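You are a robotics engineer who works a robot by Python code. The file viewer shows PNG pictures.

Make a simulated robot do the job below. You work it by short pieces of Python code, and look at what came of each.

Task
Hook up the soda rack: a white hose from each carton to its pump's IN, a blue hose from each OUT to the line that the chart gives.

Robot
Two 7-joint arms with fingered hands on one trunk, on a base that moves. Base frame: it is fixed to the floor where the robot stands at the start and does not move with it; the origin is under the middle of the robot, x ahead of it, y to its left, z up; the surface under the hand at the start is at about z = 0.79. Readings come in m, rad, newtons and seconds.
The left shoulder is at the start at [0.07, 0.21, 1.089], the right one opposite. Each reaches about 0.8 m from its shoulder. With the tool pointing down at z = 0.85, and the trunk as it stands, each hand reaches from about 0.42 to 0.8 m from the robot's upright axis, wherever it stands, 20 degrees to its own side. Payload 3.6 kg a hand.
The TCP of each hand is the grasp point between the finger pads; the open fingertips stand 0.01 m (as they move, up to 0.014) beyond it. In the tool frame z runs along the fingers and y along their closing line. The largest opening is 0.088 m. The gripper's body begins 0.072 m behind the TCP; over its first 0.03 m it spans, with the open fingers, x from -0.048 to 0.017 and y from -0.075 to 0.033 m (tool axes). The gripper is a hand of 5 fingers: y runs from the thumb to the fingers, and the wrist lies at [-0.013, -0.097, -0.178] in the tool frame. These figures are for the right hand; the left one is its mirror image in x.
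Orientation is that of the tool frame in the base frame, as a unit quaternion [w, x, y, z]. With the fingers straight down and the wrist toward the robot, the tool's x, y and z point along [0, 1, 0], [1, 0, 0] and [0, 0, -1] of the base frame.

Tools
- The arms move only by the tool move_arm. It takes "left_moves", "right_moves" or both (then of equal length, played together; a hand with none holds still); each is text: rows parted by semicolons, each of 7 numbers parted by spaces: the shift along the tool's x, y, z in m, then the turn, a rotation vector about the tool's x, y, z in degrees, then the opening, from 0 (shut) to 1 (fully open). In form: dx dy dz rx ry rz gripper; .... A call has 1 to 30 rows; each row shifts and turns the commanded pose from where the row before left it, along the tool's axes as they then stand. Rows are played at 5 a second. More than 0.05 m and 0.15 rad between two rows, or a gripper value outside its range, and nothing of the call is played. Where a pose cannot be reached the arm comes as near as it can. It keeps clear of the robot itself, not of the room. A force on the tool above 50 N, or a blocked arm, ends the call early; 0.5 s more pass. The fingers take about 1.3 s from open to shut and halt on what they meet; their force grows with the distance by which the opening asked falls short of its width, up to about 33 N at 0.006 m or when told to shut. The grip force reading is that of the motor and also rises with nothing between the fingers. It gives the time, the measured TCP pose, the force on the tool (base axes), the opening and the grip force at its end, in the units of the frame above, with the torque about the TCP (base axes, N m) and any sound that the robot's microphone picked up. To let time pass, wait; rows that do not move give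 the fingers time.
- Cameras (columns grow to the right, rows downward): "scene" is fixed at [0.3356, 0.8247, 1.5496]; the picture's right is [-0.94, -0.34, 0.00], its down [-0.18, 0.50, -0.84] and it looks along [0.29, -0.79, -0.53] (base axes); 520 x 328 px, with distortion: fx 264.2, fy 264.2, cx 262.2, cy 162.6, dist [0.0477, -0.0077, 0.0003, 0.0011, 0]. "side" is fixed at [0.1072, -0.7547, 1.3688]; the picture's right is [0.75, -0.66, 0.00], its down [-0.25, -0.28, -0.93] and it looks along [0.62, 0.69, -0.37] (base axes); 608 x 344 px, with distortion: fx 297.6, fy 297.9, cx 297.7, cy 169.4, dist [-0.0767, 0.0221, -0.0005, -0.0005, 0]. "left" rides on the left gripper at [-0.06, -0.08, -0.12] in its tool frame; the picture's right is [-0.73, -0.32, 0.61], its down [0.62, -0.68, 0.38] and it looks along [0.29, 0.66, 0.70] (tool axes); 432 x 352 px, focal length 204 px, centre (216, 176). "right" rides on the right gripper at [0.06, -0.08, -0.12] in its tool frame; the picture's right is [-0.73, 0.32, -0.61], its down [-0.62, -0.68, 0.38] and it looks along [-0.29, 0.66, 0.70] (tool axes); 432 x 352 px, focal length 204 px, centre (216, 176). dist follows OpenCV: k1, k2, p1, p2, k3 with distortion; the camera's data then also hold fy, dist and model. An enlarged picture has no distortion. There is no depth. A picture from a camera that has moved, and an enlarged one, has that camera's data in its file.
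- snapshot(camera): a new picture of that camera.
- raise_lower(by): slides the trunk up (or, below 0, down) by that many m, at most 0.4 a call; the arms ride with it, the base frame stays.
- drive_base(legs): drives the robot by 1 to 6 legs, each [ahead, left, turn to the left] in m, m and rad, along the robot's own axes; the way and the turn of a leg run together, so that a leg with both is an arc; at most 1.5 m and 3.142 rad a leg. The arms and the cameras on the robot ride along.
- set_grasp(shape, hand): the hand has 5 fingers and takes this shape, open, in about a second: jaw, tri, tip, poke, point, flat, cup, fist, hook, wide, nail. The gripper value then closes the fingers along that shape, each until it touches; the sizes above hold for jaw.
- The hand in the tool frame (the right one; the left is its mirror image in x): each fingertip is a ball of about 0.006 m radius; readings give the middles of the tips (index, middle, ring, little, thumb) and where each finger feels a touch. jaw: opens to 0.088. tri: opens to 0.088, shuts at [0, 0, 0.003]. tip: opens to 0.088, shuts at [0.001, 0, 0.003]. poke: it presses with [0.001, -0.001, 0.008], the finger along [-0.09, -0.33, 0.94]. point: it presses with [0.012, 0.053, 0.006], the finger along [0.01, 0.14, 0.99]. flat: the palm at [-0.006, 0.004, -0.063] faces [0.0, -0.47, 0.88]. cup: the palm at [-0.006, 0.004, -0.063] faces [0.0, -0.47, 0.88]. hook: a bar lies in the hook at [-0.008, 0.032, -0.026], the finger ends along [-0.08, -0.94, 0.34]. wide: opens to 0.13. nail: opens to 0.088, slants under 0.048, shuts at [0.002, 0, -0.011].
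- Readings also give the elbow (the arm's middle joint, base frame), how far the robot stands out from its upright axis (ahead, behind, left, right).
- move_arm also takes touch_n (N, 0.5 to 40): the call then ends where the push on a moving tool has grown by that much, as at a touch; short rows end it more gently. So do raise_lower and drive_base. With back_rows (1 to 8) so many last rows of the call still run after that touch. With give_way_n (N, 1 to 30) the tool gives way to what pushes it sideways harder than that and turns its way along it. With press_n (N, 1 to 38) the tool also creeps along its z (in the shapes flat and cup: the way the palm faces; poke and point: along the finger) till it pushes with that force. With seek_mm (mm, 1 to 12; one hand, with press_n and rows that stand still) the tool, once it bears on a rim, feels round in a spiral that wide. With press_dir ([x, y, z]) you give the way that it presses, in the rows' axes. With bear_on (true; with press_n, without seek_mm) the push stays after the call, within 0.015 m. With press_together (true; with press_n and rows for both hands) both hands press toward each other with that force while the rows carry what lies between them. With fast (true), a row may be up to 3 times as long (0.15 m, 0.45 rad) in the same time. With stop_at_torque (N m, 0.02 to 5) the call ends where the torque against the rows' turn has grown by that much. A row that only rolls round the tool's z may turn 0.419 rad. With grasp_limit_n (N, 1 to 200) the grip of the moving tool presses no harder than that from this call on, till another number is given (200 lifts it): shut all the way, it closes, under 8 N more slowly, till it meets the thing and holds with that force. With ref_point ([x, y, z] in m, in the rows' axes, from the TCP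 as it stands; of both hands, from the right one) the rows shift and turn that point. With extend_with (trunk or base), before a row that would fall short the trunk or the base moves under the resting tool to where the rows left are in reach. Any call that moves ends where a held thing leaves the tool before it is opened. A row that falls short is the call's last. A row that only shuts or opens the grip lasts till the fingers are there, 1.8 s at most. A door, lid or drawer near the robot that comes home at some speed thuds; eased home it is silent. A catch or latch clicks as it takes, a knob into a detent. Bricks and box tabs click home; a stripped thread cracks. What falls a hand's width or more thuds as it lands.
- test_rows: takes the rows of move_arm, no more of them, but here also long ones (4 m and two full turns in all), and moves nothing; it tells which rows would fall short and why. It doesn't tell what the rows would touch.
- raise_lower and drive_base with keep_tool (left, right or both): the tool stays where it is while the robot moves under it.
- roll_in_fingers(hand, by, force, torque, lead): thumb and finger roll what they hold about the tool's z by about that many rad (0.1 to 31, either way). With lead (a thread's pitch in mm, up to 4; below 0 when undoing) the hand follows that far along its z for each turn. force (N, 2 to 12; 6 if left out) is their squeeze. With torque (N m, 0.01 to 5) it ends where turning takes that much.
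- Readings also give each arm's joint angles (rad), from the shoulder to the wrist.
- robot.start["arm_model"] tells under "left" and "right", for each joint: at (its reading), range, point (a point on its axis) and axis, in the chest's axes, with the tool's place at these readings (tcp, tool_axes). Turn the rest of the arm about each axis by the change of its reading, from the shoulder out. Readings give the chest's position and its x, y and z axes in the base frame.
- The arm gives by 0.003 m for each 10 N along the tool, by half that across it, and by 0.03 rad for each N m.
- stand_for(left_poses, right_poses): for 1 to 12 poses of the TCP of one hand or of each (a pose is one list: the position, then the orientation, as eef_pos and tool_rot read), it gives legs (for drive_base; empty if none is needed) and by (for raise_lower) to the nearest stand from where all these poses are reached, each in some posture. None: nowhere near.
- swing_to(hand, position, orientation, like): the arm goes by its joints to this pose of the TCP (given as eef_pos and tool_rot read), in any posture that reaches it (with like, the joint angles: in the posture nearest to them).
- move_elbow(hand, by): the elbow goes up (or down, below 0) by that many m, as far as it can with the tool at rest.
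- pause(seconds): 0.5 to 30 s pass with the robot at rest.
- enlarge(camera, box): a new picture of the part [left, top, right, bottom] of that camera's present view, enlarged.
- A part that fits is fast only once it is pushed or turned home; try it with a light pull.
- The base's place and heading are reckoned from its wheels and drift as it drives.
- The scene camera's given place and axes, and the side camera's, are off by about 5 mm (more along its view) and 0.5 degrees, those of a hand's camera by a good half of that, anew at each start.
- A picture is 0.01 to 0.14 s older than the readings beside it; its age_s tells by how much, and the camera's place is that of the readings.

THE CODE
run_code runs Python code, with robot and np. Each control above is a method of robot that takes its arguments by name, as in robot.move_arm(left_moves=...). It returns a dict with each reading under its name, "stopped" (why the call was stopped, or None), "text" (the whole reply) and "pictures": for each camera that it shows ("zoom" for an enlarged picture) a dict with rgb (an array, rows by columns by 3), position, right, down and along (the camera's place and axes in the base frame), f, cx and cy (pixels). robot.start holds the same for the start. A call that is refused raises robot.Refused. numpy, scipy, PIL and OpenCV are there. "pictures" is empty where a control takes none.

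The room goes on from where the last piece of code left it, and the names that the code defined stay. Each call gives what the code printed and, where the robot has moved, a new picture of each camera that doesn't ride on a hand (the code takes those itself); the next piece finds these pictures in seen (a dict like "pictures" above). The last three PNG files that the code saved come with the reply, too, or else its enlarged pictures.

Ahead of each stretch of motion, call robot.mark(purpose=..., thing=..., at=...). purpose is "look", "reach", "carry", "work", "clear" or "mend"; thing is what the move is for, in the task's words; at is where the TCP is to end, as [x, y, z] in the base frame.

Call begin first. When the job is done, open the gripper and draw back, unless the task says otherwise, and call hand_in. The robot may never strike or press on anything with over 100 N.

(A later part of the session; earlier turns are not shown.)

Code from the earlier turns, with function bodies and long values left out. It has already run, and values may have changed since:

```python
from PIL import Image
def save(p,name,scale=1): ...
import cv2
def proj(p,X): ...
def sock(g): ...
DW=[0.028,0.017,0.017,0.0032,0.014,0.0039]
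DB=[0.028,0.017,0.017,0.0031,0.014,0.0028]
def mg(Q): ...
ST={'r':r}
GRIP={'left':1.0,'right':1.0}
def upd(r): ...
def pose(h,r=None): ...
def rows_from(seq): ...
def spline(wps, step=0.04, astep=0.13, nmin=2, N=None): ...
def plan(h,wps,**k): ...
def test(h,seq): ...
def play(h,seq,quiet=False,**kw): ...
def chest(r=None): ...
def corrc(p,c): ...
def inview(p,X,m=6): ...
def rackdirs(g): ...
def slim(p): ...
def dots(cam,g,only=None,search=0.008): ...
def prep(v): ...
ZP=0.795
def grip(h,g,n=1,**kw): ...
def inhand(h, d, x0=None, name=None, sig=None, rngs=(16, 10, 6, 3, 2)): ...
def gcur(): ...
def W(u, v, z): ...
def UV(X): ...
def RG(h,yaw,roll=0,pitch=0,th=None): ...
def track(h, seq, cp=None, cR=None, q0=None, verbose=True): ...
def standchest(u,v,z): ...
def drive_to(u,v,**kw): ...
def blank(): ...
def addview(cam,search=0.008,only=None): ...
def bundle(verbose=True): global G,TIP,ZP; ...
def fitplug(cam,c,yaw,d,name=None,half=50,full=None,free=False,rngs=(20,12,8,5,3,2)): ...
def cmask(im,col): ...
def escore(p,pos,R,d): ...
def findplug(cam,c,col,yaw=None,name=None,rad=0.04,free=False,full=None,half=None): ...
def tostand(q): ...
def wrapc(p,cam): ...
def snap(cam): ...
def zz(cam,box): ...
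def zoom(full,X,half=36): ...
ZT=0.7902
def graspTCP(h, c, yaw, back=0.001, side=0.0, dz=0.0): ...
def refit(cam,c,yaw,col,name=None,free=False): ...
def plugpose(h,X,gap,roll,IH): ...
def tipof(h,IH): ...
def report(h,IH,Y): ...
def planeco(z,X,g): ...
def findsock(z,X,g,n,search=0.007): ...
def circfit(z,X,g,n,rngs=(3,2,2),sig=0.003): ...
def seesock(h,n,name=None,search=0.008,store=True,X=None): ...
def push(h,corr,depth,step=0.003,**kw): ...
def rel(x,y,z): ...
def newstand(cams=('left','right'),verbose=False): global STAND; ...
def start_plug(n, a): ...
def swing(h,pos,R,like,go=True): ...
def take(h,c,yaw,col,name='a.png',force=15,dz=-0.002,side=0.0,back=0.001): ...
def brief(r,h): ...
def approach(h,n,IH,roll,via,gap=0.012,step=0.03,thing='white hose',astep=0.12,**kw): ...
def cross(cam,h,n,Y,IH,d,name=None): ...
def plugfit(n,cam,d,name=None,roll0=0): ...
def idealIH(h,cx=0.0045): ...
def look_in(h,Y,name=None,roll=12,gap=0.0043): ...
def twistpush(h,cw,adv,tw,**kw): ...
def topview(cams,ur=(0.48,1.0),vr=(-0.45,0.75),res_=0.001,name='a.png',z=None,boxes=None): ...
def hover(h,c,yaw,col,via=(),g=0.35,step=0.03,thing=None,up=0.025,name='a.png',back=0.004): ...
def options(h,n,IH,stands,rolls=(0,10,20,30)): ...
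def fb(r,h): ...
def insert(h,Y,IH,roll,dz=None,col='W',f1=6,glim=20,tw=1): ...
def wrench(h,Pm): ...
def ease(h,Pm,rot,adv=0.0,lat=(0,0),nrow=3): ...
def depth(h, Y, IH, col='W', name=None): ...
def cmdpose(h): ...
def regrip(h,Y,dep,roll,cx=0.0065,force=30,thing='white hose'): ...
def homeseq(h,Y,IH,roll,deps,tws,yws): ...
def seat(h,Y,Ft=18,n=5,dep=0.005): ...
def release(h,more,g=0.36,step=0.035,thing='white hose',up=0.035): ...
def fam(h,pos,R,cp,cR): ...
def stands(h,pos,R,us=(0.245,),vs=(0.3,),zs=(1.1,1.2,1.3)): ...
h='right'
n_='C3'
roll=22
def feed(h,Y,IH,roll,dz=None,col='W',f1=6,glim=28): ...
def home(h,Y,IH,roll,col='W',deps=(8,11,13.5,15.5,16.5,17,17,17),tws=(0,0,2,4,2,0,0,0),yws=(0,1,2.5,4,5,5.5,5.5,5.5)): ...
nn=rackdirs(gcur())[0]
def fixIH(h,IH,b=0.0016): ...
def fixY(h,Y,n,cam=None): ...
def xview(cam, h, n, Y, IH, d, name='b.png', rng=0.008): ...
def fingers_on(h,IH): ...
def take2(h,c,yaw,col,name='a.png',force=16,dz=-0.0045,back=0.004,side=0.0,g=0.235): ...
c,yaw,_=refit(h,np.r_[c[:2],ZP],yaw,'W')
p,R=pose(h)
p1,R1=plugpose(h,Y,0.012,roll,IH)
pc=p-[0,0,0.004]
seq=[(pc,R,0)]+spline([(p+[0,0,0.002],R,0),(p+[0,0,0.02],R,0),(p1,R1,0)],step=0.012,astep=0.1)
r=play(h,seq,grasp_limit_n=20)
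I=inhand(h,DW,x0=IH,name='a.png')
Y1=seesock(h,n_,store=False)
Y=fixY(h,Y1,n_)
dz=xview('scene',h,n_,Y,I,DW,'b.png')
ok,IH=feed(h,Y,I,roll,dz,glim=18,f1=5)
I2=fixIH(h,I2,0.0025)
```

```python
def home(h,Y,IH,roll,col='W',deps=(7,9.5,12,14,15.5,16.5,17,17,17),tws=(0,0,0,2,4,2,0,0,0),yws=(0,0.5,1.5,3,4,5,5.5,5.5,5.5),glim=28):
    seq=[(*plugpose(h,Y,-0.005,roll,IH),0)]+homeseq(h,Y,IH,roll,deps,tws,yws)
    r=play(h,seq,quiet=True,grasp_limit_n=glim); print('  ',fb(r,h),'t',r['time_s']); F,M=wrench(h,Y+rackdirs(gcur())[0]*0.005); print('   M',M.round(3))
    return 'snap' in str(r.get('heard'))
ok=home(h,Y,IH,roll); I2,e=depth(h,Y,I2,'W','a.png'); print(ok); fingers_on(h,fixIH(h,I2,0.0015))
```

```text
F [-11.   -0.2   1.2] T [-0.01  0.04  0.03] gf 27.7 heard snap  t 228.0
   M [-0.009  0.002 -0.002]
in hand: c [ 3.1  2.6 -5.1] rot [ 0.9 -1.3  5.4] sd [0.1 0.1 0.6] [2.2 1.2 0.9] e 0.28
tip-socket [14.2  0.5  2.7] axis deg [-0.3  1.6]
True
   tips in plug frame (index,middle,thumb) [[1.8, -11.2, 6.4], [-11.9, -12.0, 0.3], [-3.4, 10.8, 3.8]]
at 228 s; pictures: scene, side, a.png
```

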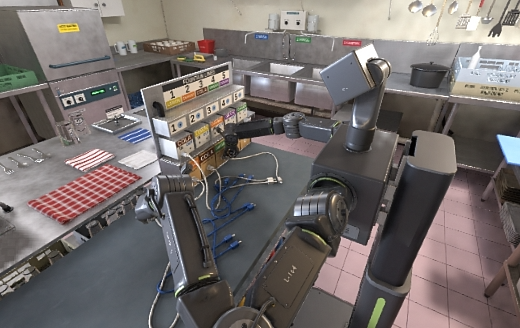

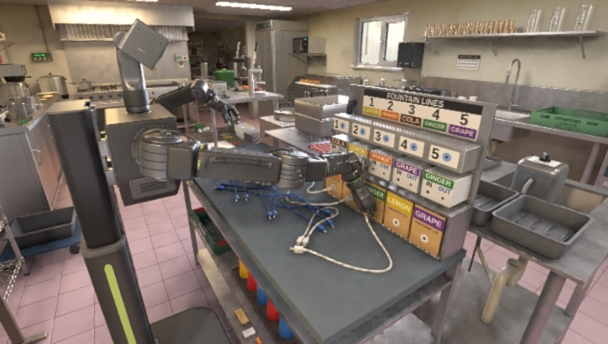

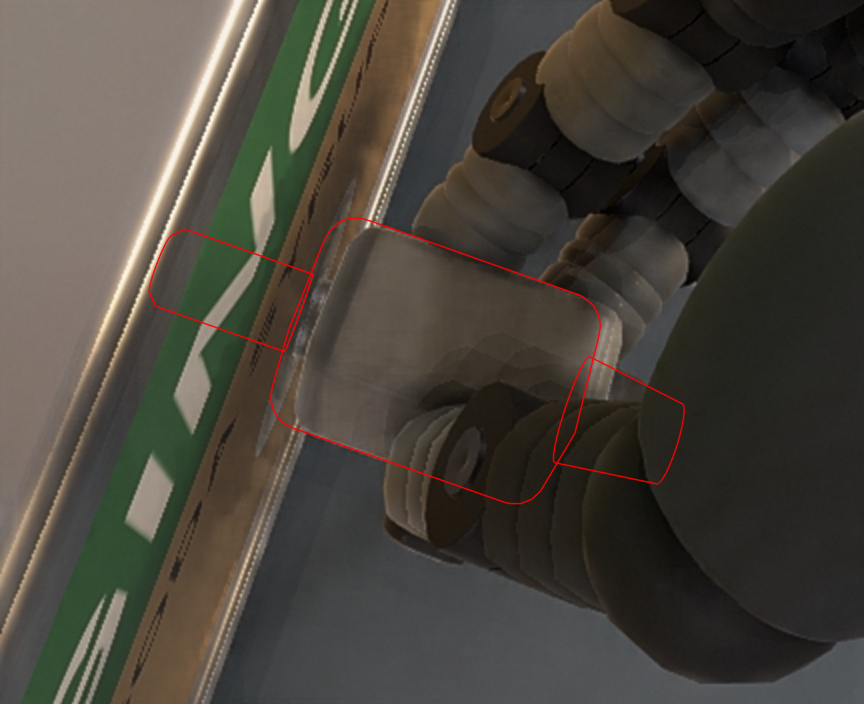

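```python
plugfit('C3',h,DW,'a.png',roll0=22)
plugfit('C3','scene',DW,'b.png',roll0=22); plugfit('C2','scene',DW,None,roll0=22);plugfit('C1','scene',DW,None,roll0=22)
topview(['scene','side'],name='c.png')
```

```text
C3 right gap mm 3.0 roll 24 side,up [0.6 0.7] score 25
C3 scene gap mm 2.6 roll -31 side,up [-0.2  0.1] score 30
C2 scene gap mm 2.0 roll -15 side,up [ 0.4 -0.4] score 40
C1 scene gap mm 1.5 roll 74 side,up [-0.1  0.2] score 39
at 228 s; pictures: a.png, b.png, c.png
```

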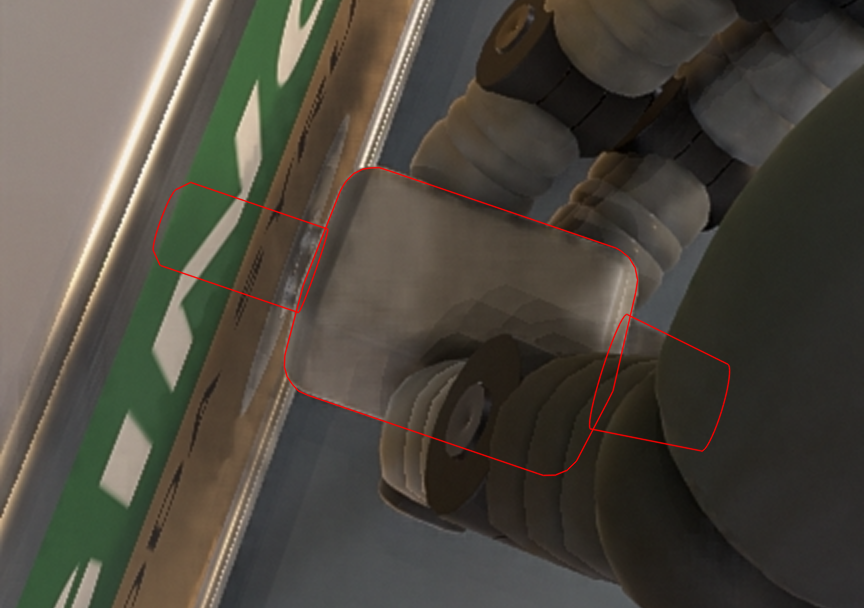

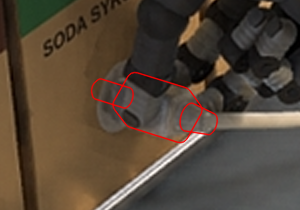

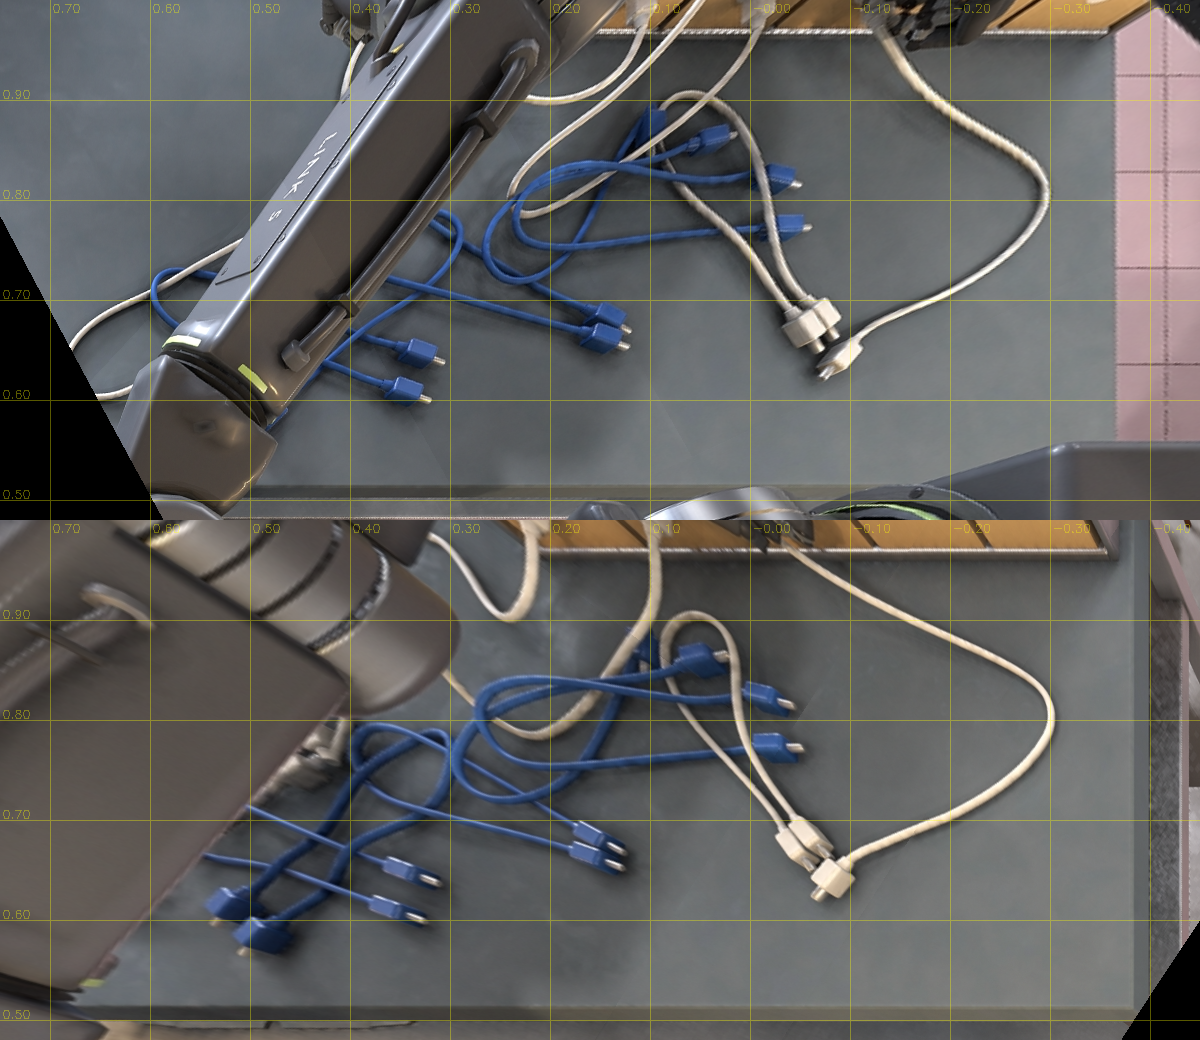

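```python
r=ease(h,Y+nn*0.005,np.array([0,0,0.]),adv=3.0,nrow=2)
plugfit('C3',h,DW,'a.png',roll0=22); plugfit('C3','scene',DW,'b.png',roll0=22)
```

```text
F [-10.8   0.2   1.6] M [-0.035 -0.026  0.019] heard None [[5, 7, 2], [-10, 8, 3], None, None, [-4, -10, 2]]
C3 right gap mm 0.4 roll 20 side,up [0.2 0.8] score 22
C3 scene gap mm 1.8 roll -33 side,up [-0.  0.] score 33
at 229 s; pictures: scene, side, a.png, b.png
```

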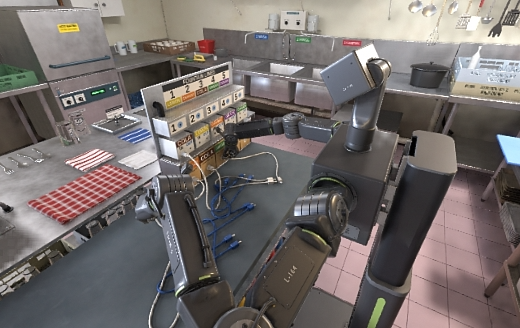

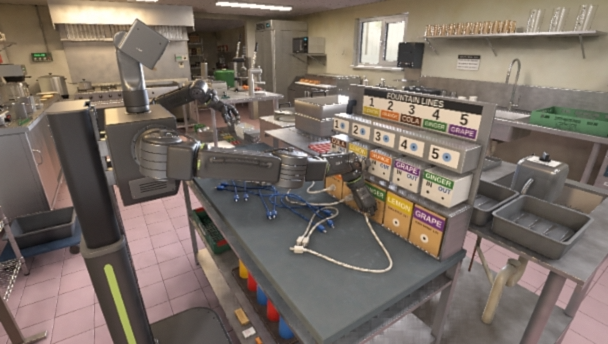

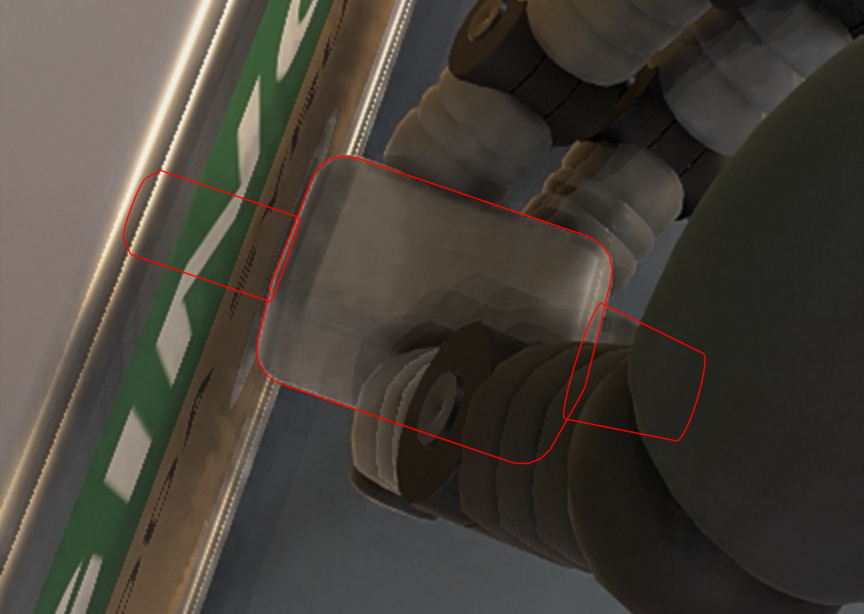

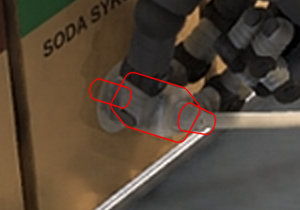

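```python
z=zoom(snap('side'),W(0.68,-0.06,ZP),42); save(z,'a.png',1.5); z=zoom(snap('scene'),W(0.68,-0.06,ZP),37); save(z,'b.png',1.5)
cD1,yD1=findplug('scene',W(0.675,-0.047,ZP),'W',yaw=np.radians(-150)+gcur()[2],rad=0.001)
cD2,yD2=findplug('side',W(0.688,-0.063,ZP),'W',yaw=np.radians(-150)+gcur()[2],rad=0.001)
for hh in('right','left'):
    pg,Rg=graspTCP(hh,W(0.68,-0.055,ZP),np.radians(-150)+gcur()[2],back=0.004); print(hh)
    stands(hh,pg,Rg,us=(0.245,),vs=(0.2,0.1,0.0,-0.1,-0.2,-0.3,-0.4,-0.5),zs=(1.1,1.2,1.3))
```

```text
plug W scene [ 0.6738 -0.0475  0.7987] yaw -145.7 moved [-1.3 -0.3  0. ] score 54 
plug W side [ 0.6873 -0.0593  0.7987] yaw -127.5 moved [-0.2  3.8  0. ] score 66 
right
u 0.245 z 1.1 {0.2: -0.09, 0.1: -0.0, 0.0: 0.04, -0.1: -5, -0.2: -9, -0.3: -9, -0.4: -9, -0.5: -9}
u 0.245 z 1.2 {0.2: -0.01, 0.1: 0.08, 0.0: 0.09, -0.1: -5, -0.2: -9, -0.3: -9, -0.4: -9, -0.5: -9}
u 0.245 z 1.3 {0.2: -9, 0.1: -9, 0.0: -9, -0.1: -9, -0.2: -9, -0.3: -9, -0.4: -9, -0.5: -9}
left
u 0.245 z 1.1 {0.2: -5, 0.1: 0.61, 0.0: 0.74, -0.1: 0.68, -0.2: 0.56, -0.3: 0.41, -0.4: 0.22, -0.5: -0.04}
u 0.245 z 1.2 {0.2: -5, 0.1: 0.53, 0.0: 0.69, -0.1: 0.74, -0.2: 0.66, -0.3: 0.48, -0.4: 0.28, -0.5: -0.08}
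u 0.245 z 1.3 {0.2: -9, 0.1: -5, 0.0: 0.46, -0.1: 0.53, -0.2: 0.51, -0.3: 0.41, -0.4: 0.14, -0.5: -9}
at 229 s; pictures: a.png, b.png
```

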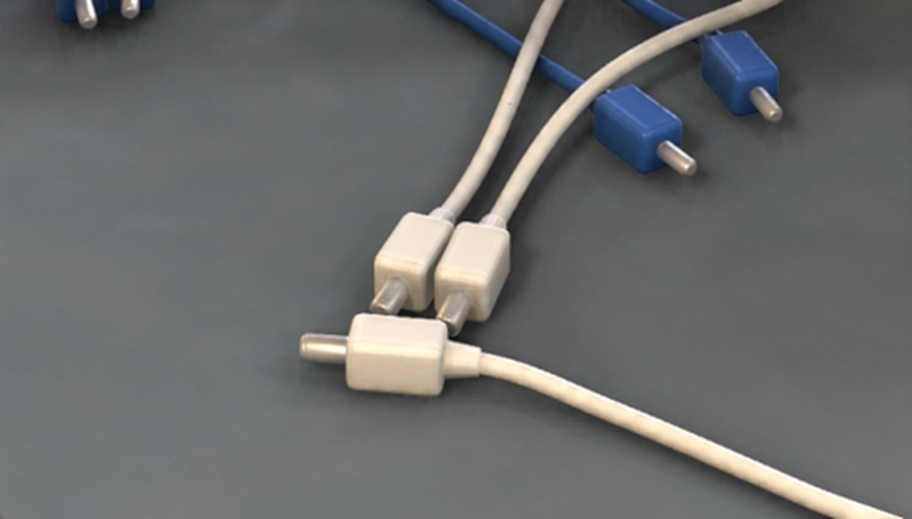

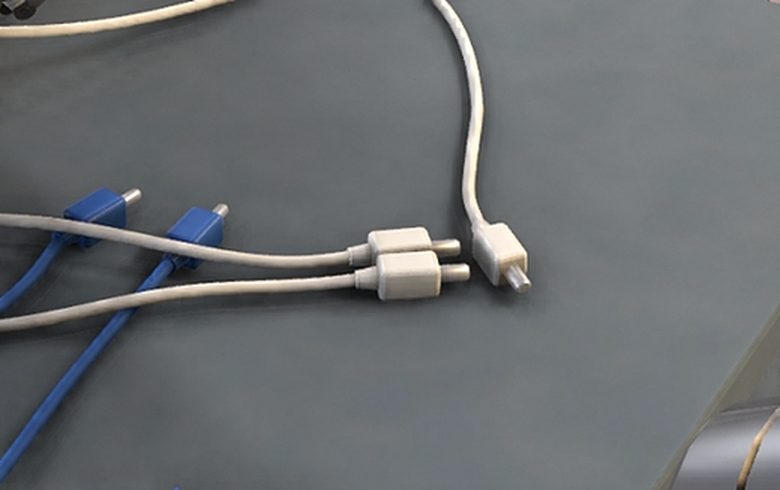

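```python
topview(['left'],ur=(0.5,1.0),vr=(0.15,0.85),res_=0.0006,name='a.png')
save(snap('left'),'b.png',2)
z=zoom(snap('left'),W(0.72,0.55,ZP),70); save(z,'c.png',2)
```

```text
at 229 s; pictures: a.png, b.png, c.png
```

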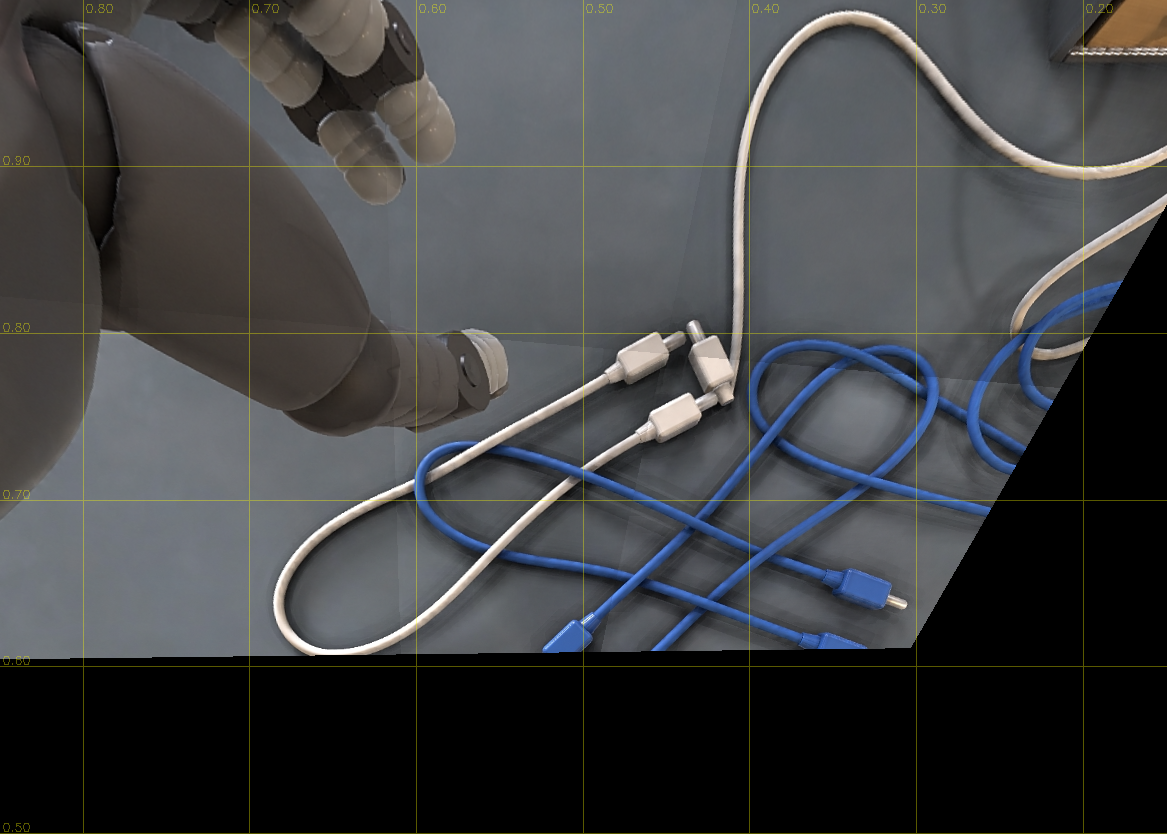

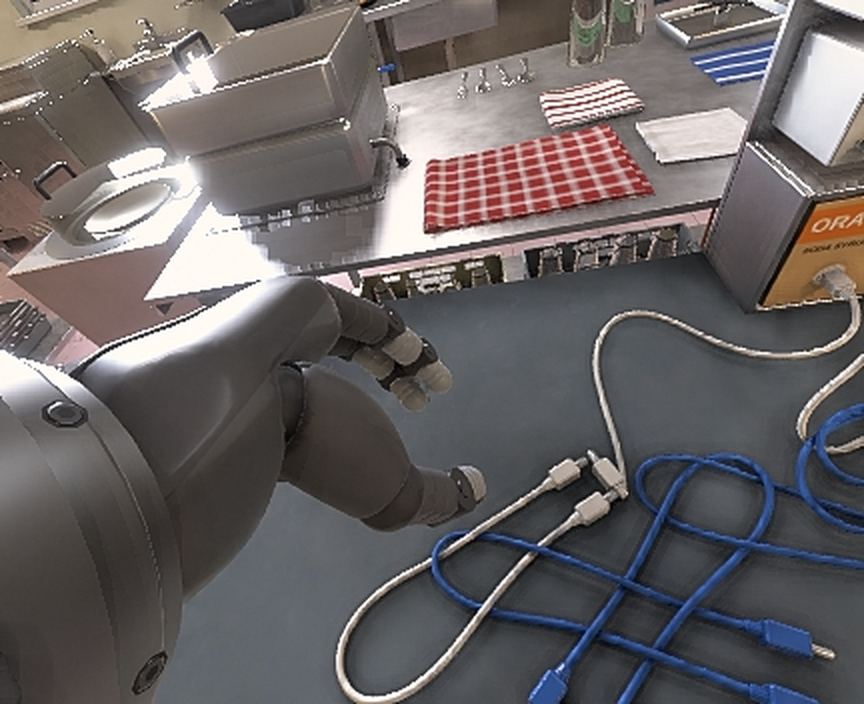

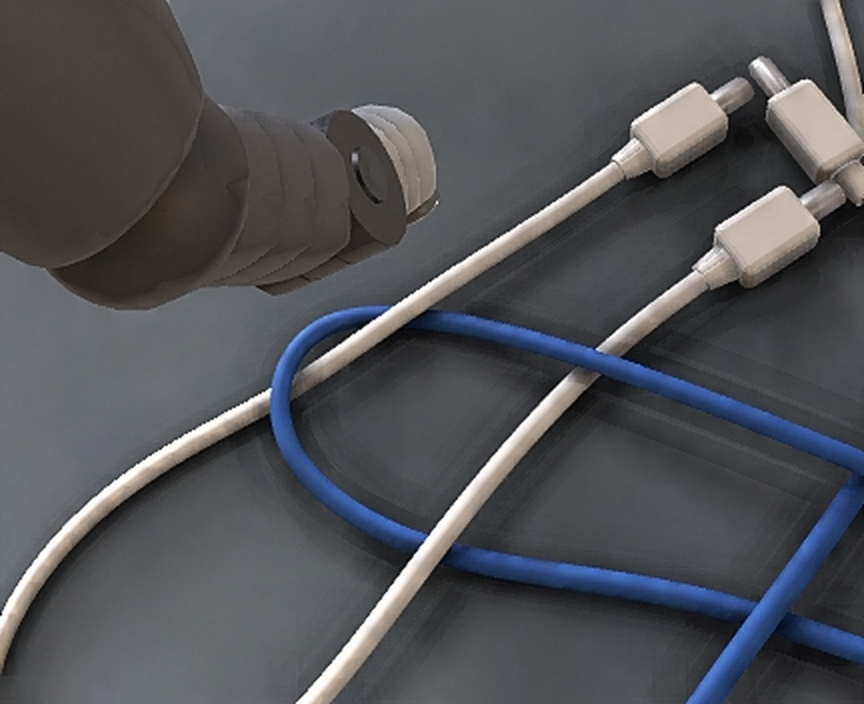

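```python
for yw in (60,75,90):
    print('right',yw); stands('right',W(0.63,0.342,0.816),RG('right',yw,th=0),vs=(0.45,0.5,0.55,0.6),zs=(1.14,1.2,1.25))
for P in (W(0.625,0.68,0.80),W(0.68,0.95,0.86),W(0.65,0.85,1.1)):
    print('left',UV(P)); stands('left',P,RG('left',-150,th=0),vs=(0.45,0.5,0.55,0.6),zs=(1.14,1.2,1.25))
topview(['side'],ur=(0.3,1.3),vr=(0.2,1.5),res_=0.0015,name='a.png',z=ZT)
z=zoom(snap('side'),W(0.7,0.9,ZT),90); save(z,'b.png',1.5)
```

```text
right 60
u 0.245 z 1.14 {0.45: 0.08, 0.5: 0.04, 0.55: 0.01, 0.6: 0.0}
u 0.245 z 1.2 {0.45: 0.06, 0.5: 0.03, 0.55: 0.02, 0.6: 0.05}
u 0.245 z 1.25 {0.45: 0.03, 0.5: 0.03, 0.55: 0.02, 0.6: 0.07}
right 75
u 0.245 z 1.14 {0.45: 0.08, 0.5: 0.01, 0.55: -0.02, 0.6: -0.01}
u 0.245 z 1.2 {0.45: 0.06, 0.5: 0.08, 0.55: 0.08, 0.6: 0.09}
u 0.245 z 1.25 {0.45: 0.06, 0.5: 0.07, 0.55: 0.12, 0.6: 0.21}
right 90
u 0.245 z 1.14 {0.45: 0.04, 0.5: -0.01, 0.55: -0.02, 0.6: 0.01}
u 0.245 z 1.2 {0.45: 0.14, 0.5: 0.09, 0.55: 0.08, 0.6: 0.11}
u 0.245 z 1.25 {0.45: 0.14, 0.5: 0.19, 0.55: 0.2, 0.6: 0.22}
left [0.625 0.68  0.8  ]
u 0.245 z 1.14 {0.45: 0.27, 0.5: 0.21, 0.55: 0.19, 0.6: 0.2}
u 0.245 z 1.2 {0.45: 0.36, 0.5: 0.31, 0.55: 0.29, 0.6: 0.3}
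u 0.245 z 1.25 {0.45: 0.47, 0.5: 0.42, 0.55: 0.4, 0.6: 0.41}
left [0.68 0.95 0.86]
u 0.245 z 1.14 {0.45: 0.19, 0.5: 0.25, 0.55: 0.34, 0.6: 0.43}
u 0.245 z 1.2 {0.45: 0.34, 0.5: 0.43, 0.55: 0.49, 0.6: 0.59}
u 0.245 z 1.25 {0.45: 0.39, 0.5: 0.5, 0.55: 0.61, 0.6: 0.72}
left [0.65 0.85 1.1 ]
u 0.245 z 1.14 {0.45: -0.12, 0.5: -0.04, 0.55: 0.08, 0.6: 0.16}
u 0.245 z 1.2 {0.45: -0.11, 0.5: 0.01, 0.55: 0.14, 0.6: 0.27}
u 0.245 z 1.25 {0.45: 0.2, 0.5: 0.15, 0.55: 0.17, 0.6: 0.3}
at 229 s; pictures: a.png, b.png
```

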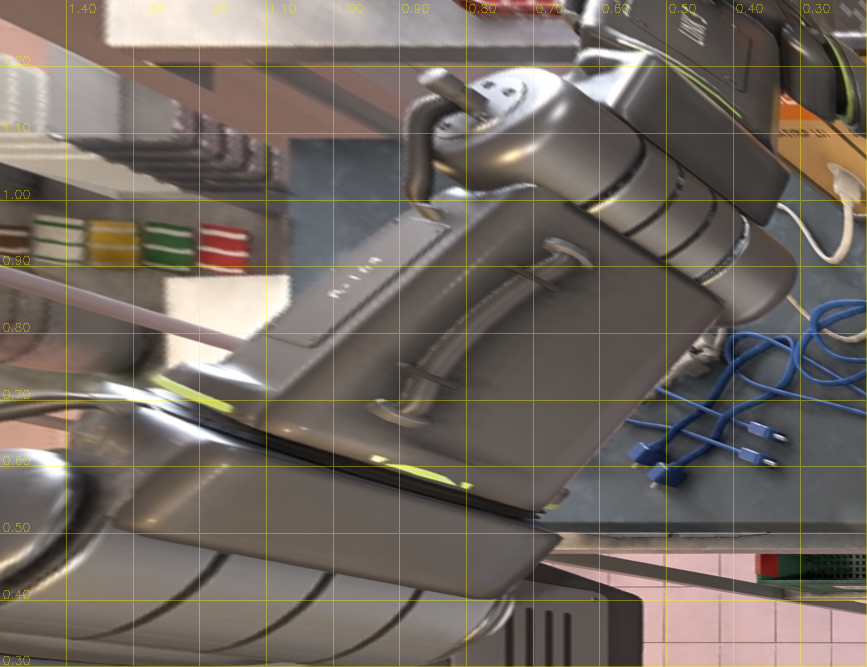

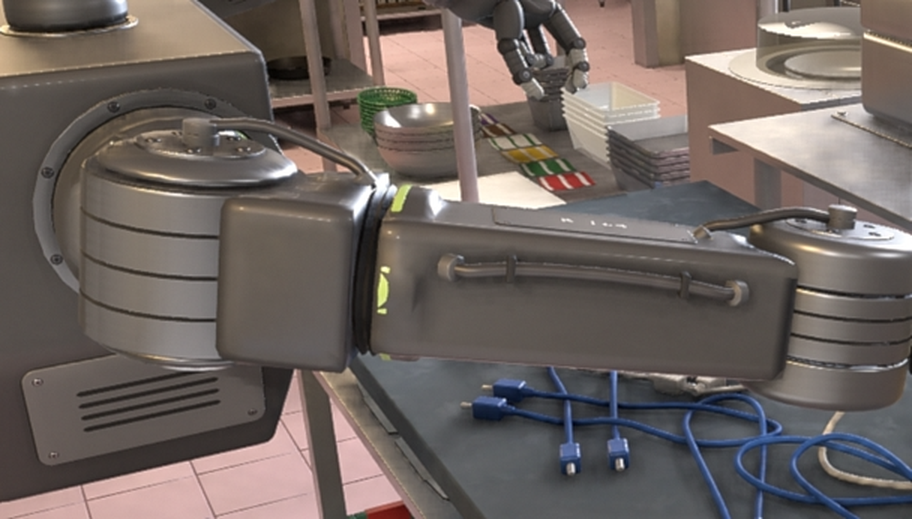

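```python
for th_ in (0,12,27):
    print('right th',th_); stands('right',W(0.63,0.342,0.816),RG('right',80,th=np.radians(th_)),vs=(0.55,0.6,0.65),zs=(1.25,1.29))
r=release('right',[(W(0.80,-0.12,0.92),RG('right',45,15),0.36),(W(0.68,-0.10,0.94),RG('right',80,5),0.36)])
plugfit('C3','right',DW,None,roll0=22) if inview(snap('right'),sock(gcur())['C3']) else None
plugfit('C3','scene',DW,'a.png',roll0=22)
```

```text
right th 0
u 0.245 z 1.25 {0.55: 0.17, 0.6: 0.21, 0.65: 0.25}
u 0.245 z 1.29 {0.55: 0.2, 0.6: 0.32, 0.65: 0.36}
right th 12
u 0.245 z 1.25 {0.55: 0.2, 0.6: 0.24, 0.65: 0.3}
u 0.245 z 1.29 {0.55: 0.31, 0.6: 0.35, 0.65: 0.41}
right th 27
u 0.245 z 1.25 {0.55: 0.26, 0.6: 0.32, 0.65: 0.35}
u 0.245 z 1.29 {0.55: 0.38, 0.6: 0.43, 0.65: 0.51}
margins [25, 28, 28, 25, 27, 29, 31, 29, 26, 27, 28, 28, 33, 38, 42, 36, 33] max step 0.25 end [ 0.08  1.7  -0.31  2.18  1.37 -0.62  1.04]
r t233.6 at [ 0.6787 -0.1     0.9388] F [-0.8  0.2  0.4] w 0.0325 gf 0.0 q [ 1.49  1.62 -1.65  2.2   1.3  -0.75  1.03] chest z 1.142 
   off aim [-1.3  0.2 -1.2] [-0.34 -0.34 -0.4 ]
C3 right gap mm 2.1 roll 19 side,up [0.6 0.1] score 51
C3 scene gap mm 2.4 roll 53 side,up [ 0.1 -0.2] score 40
at 234 s; pictures: scene, side, a.png
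```

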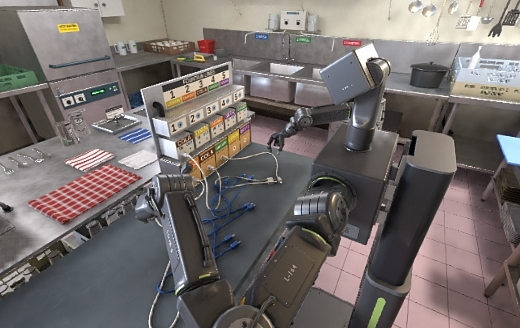

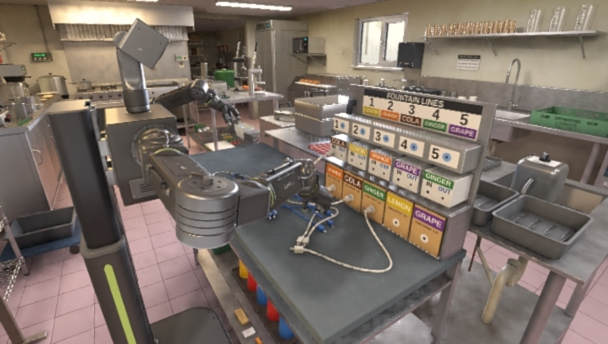

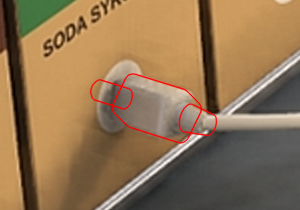

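```python
ims=[]
for n_ in('C1','C2','C3','I1'):
    X=sock(gcur())[n_]; full=snap('right')
    if inview(full,X):
        plugfit(n_,'right',DW,None,roll0=22); z=zoom(full,X-nn*0.01,36); u,v=proj(z,X-nn*0.01).astype(int); im=z['rgb'].astype(np.uint8); im=cv2.copyMakeBorder(im,100,100,100,100,0)[v+20:v+180,u:u+200]; ims.append(cv2.resize(im,None,fx=3,fy=3,interpolation=cv2.INTER_CUBIC))
while len(ims)<4: ims.append(ims[0]*0)
Image.fromarray(np.vstack([np.hstack(ims[:2]),np.hstack(ims[2:])])).save('a.png')
```

```text
C1 right gap mm 3.2 roll 74 side,up [-0.3  0.6] score 50
C2 right gap mm 4.2 roll 6 side,up [-0.   0.6] score 49
C3 right gap mm 2.1 roll 19 side,up [0.6 0. ] score 52
at 234 s; pictures: a.png
```

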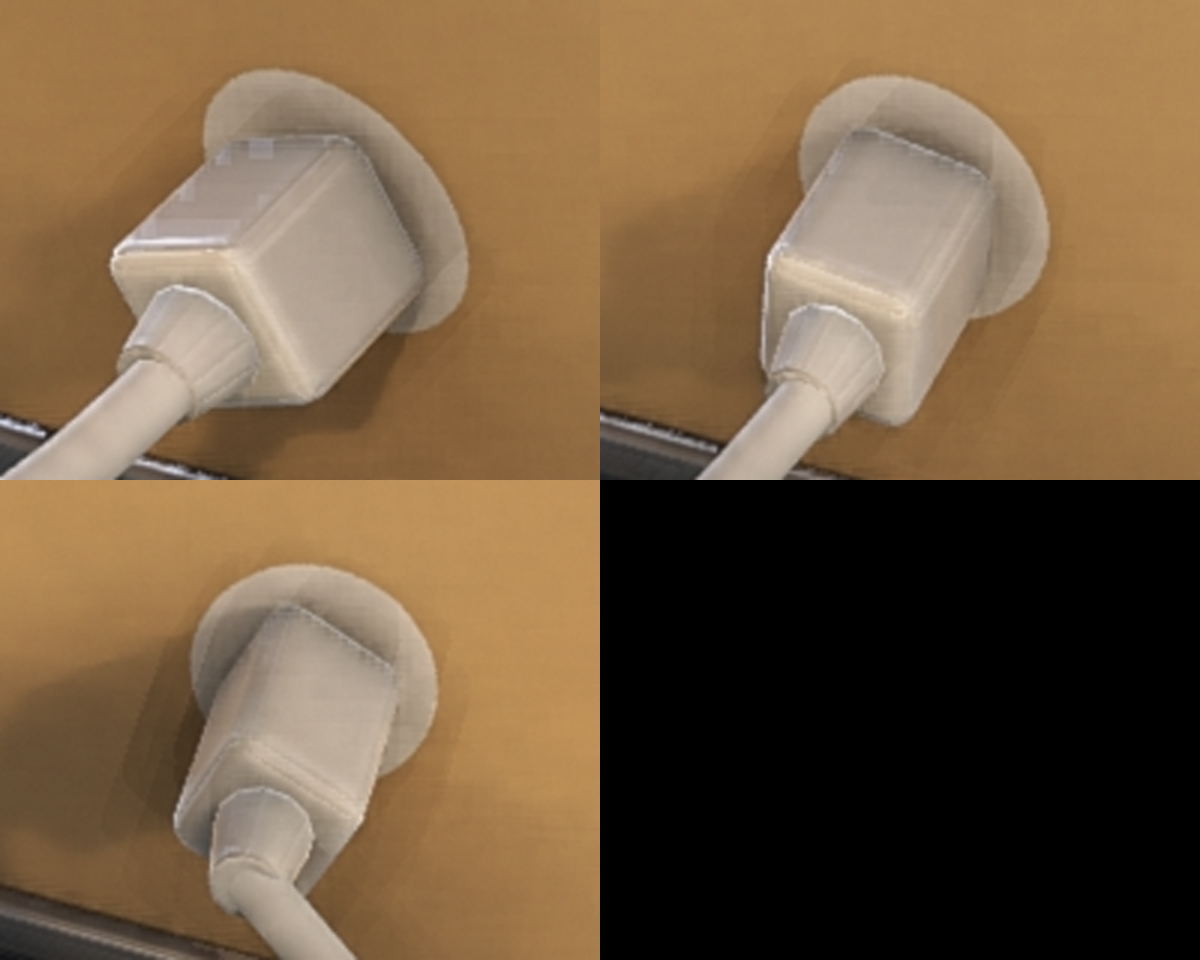

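```python
robot.mark(purpose='reach',thing='white hose',at=W(0.625,0.68,0.80).round(3).tolist())
r=upd(robot.raise_lower(by=float(1.275-chest()[0][2])))
drive_to(0.243,0.60)
for hh in('left','right'): brief(ST['r'],hh)
topview(['left','right'],ur=(0.5,0.95),vr=(0.2,1.0),res_=0.0008,name='a.png')
```

```text
drove [0.002 0.391] 0 now [0.243 0.598 1.274] hd -0.007 [0.3249, 0.5547, -0.159] t 238.8 
l t238.8 at [0.6965 0.9231 1.2048] F [0.6 0.4 0.3] w 0.0346 gf 0.0 q [ 2.65  1.65 -2.3   2.22  1.4  -1.17  1.15] chest z 1.274 
r t238.8 at [0.6804 0.287  1.0718] F [0.2 0.2 0.5] w 0.0325 gf 0.1 q [ 1.52  1.62 -1.67  2.2   1.32 -0.76  1.02] chest z 1.274
at 239 s; pictures: scene, side, a.png
```

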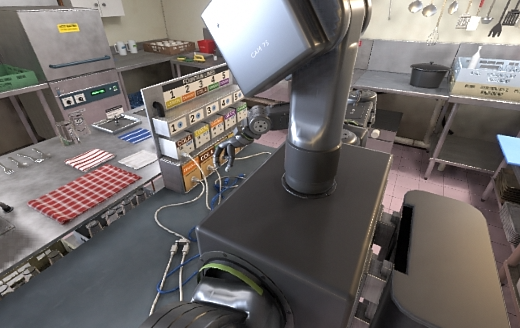

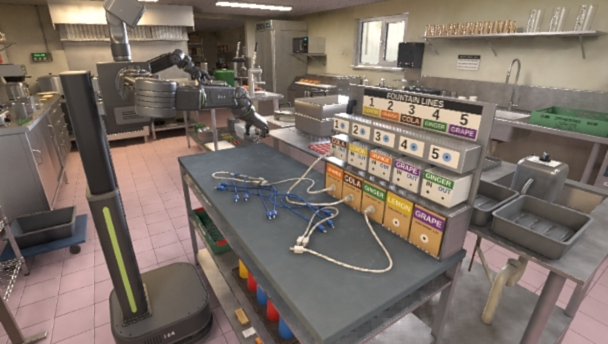

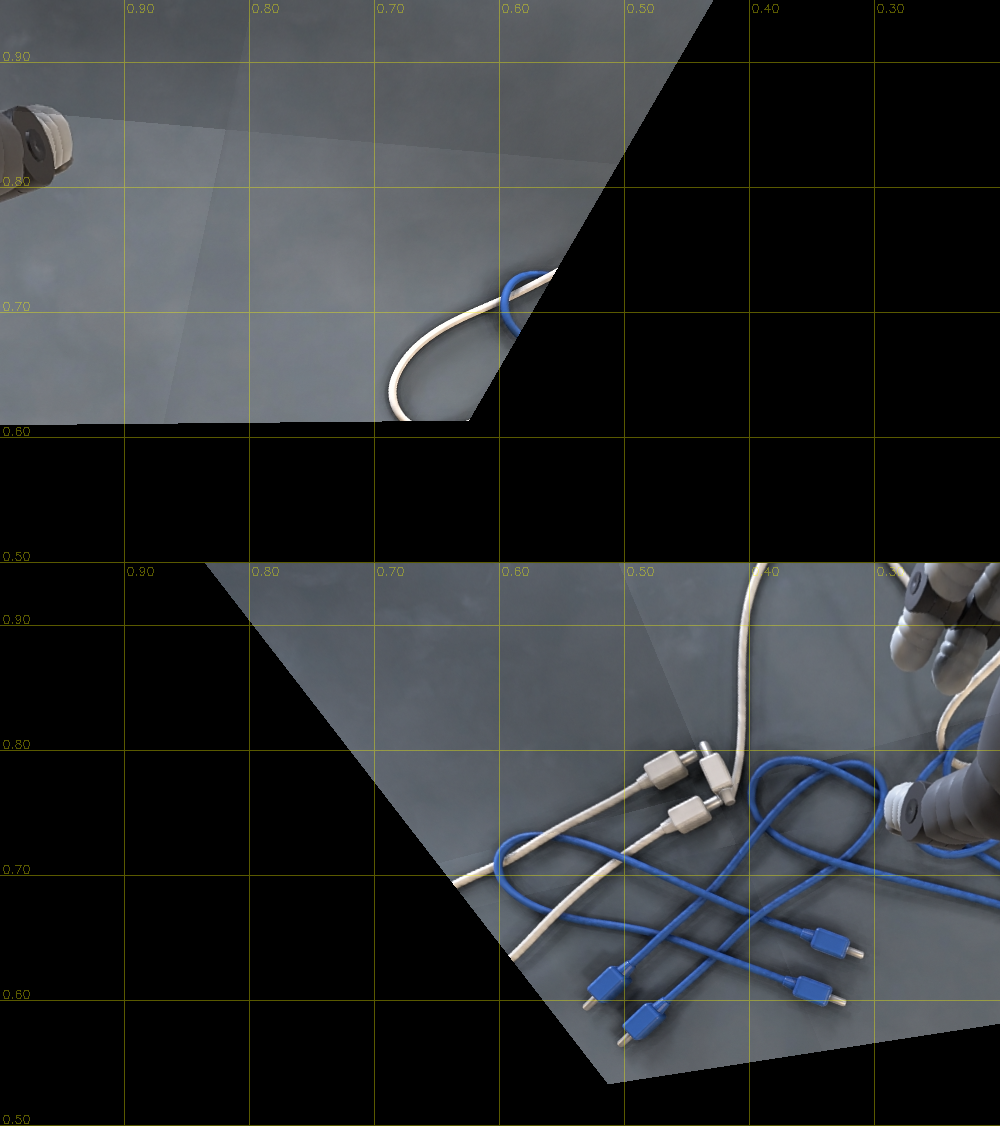

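```python
def play2(sl,sr,**kw):
    n=max(len(sl),len(sr)); sl=sl+[sl[-1]]*(n-len(sl)); sr=sr+[sr[-1]]*(n-len(sr)); a,b=rows_from(sl),rows_from(sr); nc=int(np.ceil(len(a)/30)); per=int(np.ceil(len(a)/nc))
    for i in range(0,len(a),per):
        r=upd(robot.move_arm(left_moves=';'.join(a[i:i+per]),right_moves=';'.join(b[i:i+per]),**kw)); k=min(i+per,len(a)); GRIP['left']=sl[k][2]; GRIP['right']=sr[k][2]
        if r['stopped']: break
    brief(r,'left'); brief(r,'right'); return r
cA1,yA1=findplug('right',W(0.647,0.335,ZP),'B',yaw=np.radians(-109)+gcur()[2],rad=0.01)
cA2,yA2=findplug('right',W(0.61,0.35,ZP),'B',yaw=np.radians(-109)+gcur()[2],rad=0.01)
mid=(cA1+cA2)/2; dd=UV(cA1)-UV(cA2); yw=np.degrees(np.arctan2(dd[1],dd[0]))+90; print(yw,np.linalg.norm(dd))
Rr=RG('right',yw+4,-2.5,th=np.radians(3)); pr=np.r_[mid[:2],ZT+0.017+0.009]; gr=(np.linalg.norm(dd)-0.012)/0.088
Rl=RG('left',-150,th=0); pl=W(0.622,0.681,ZT+0.0095)
sr=plan('right',[(pr+[0,0,0.10],RG('right',78,th=np.radians(12)),gr),(pr+[0,0,0.012],Rr,gr)],step=0.022); sl=plan('left',[(W(0.65,0.74,0.98),RG('left',-125,th=np.radians(10)),0.3),(pl+[0,0,0.035],Rl,0.3)],step=0.033)
track('right',sr); track('left',sl); ta,tb=test('right',sr),test('left',sl); print(ta[:100],tb[:100],len(sr),len(sl))
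if ta.startswith('every') and tb.startswith('every'):
    r=play2(sl,sr)
    save(zoom(snap('left'),pl,70),'a.png',1.5); save(zoom(snap('right'),mid,70),'b.png',1.5)
    topview(['left'],ur=(0.55,0.75),vr=(0.55,0.78),res_=0.0003,name='c.png',z=ZT+0.003)
```

```text
plug B right [0.6456 0.3356 0.7987] yaw -110.4 moved [-1.3  0.8  0. ] score 63 
plug B right [0.6078 0.3496 0.7987] yaw -110.8 moved [-2.2 -0.   0. ] score 63 
69.64424716653394 0.04031171124818978
margins [29, 25, 21, 17, 15, 13, 13, 15, 18, 22, 27, 31, 31, 30] max step 1.0 end [-0.16  0.84 -0.54  2.1  -0.04 -1.11  1.23]
margins [28, 26, 23, 21, 19, 18, 18, 19, 21, 24, 28, 33, 38, 45, 50, 54] max step 1.02 end [ 0.44  0.8  -1.12  1.97  0.74 -0.8   0.  ]
every row is in reach
right fingertips at the last pose, as now bent (base frame): [[0.69, 0.244, 0. every row is in reach
left fingertips at the last pose, as now bent (base frame): [[0.715, 0.557, 0. 15 17
l t243.1 at [0.6228 0.6795 0.8363] F [ 0.4  0.3 -0.2] w 0.028 gf 0.1 q [ 1.25  0.78 -2.13  1.98  0.37 -0.47  0.88] chest z 1.274 
r t243.1 at [0.6255 0.3435 0.8289] F [-0.4  0.4 -0.5] w 0.0296 gf 0.2 q [ 1.    1.08 -1.99  2.11 -0.04 -1.14  2.03] chest z 1.274
at 243 s; pictures: scene, side, a.png, b.png, c.png
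```

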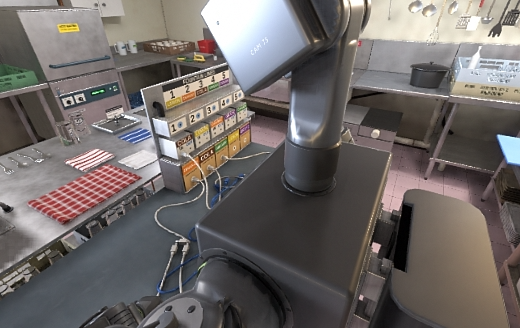

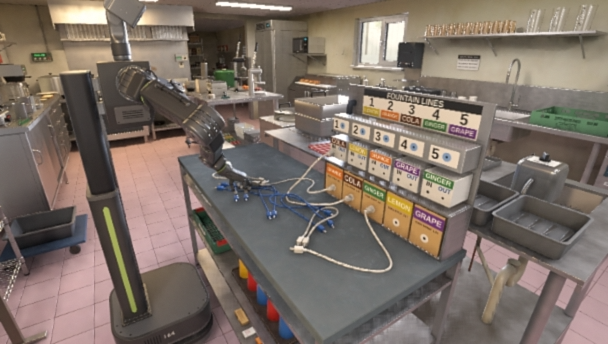

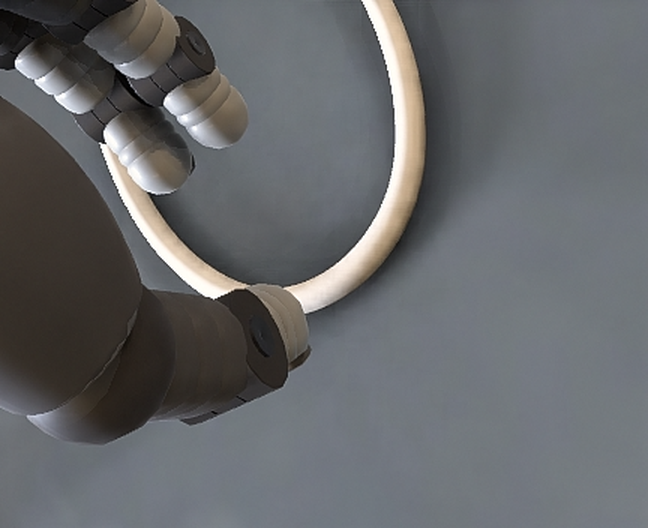

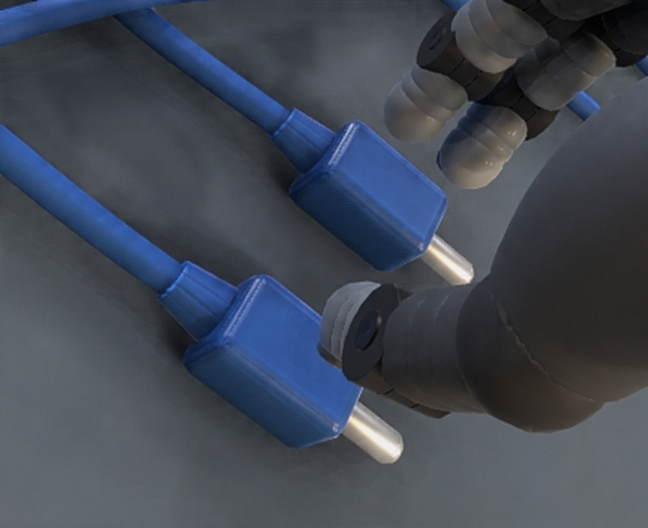

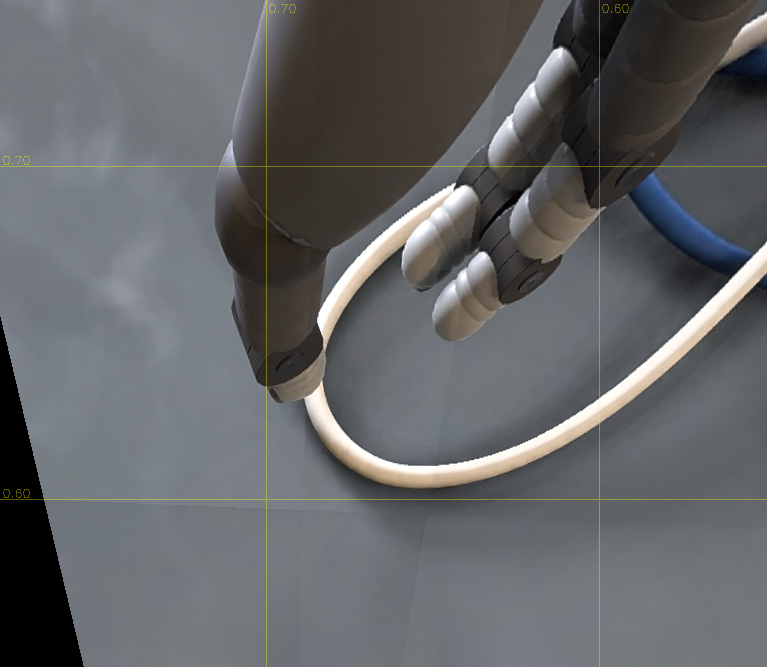

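```python
p,R=pose('right'); q,Q=pose('left')
pr=np.r_[mid[:2],0.8135]
sr=[(p,R,gr),(pr+[0,0,0.007],Rr,gr),(pr+[0,0,0.003],Rr,gr),(pr+[0,0,0.001],Rr,gr),(pr,Rr,gr),(pr,Rr,gr)]
sl=[(q,Q,0.3),(pl+[0,0,0.02],Rl,0.25),(pl+[0,0,0.008],Rl,0.22),(pl+[0,0,0.002],Rl,0.2),(pl,Rl,0.2),(pl,Rl,0.0)]
r=play2(sl,sr,grasp_limit_n=14)
save(zoom(snap('left'),pl,70),'a.png',1.5); save(zoom(snap('right'),mid,70),'b.png',1.5)
```

```text
l t245.3 at [0.6218 0.6803 0.8009] F [ 0.5 -1.9  5.2] w 0.0059 gf 0.1 q [ 1.15  0.74 -2.1   1.87  0.31 -0.41  0.88] chest z 1.276 
    {'right_touch': [None, None, None, None, [2, -23, 10]]}
r t245.3 at [0.6281 0.3435 0.8177] F [-0.9 -0.  13.8] w 0.0295 gf 0.0 q [ 0.98  1.06 -1.98  2.07 -0.03 -1.11  2.04] chest z 1.276 
    {'right_touch': [None, None, None, None, [2, -23, 10]]}
at 246 s; pictures: scene, side, a.png, b.png
```

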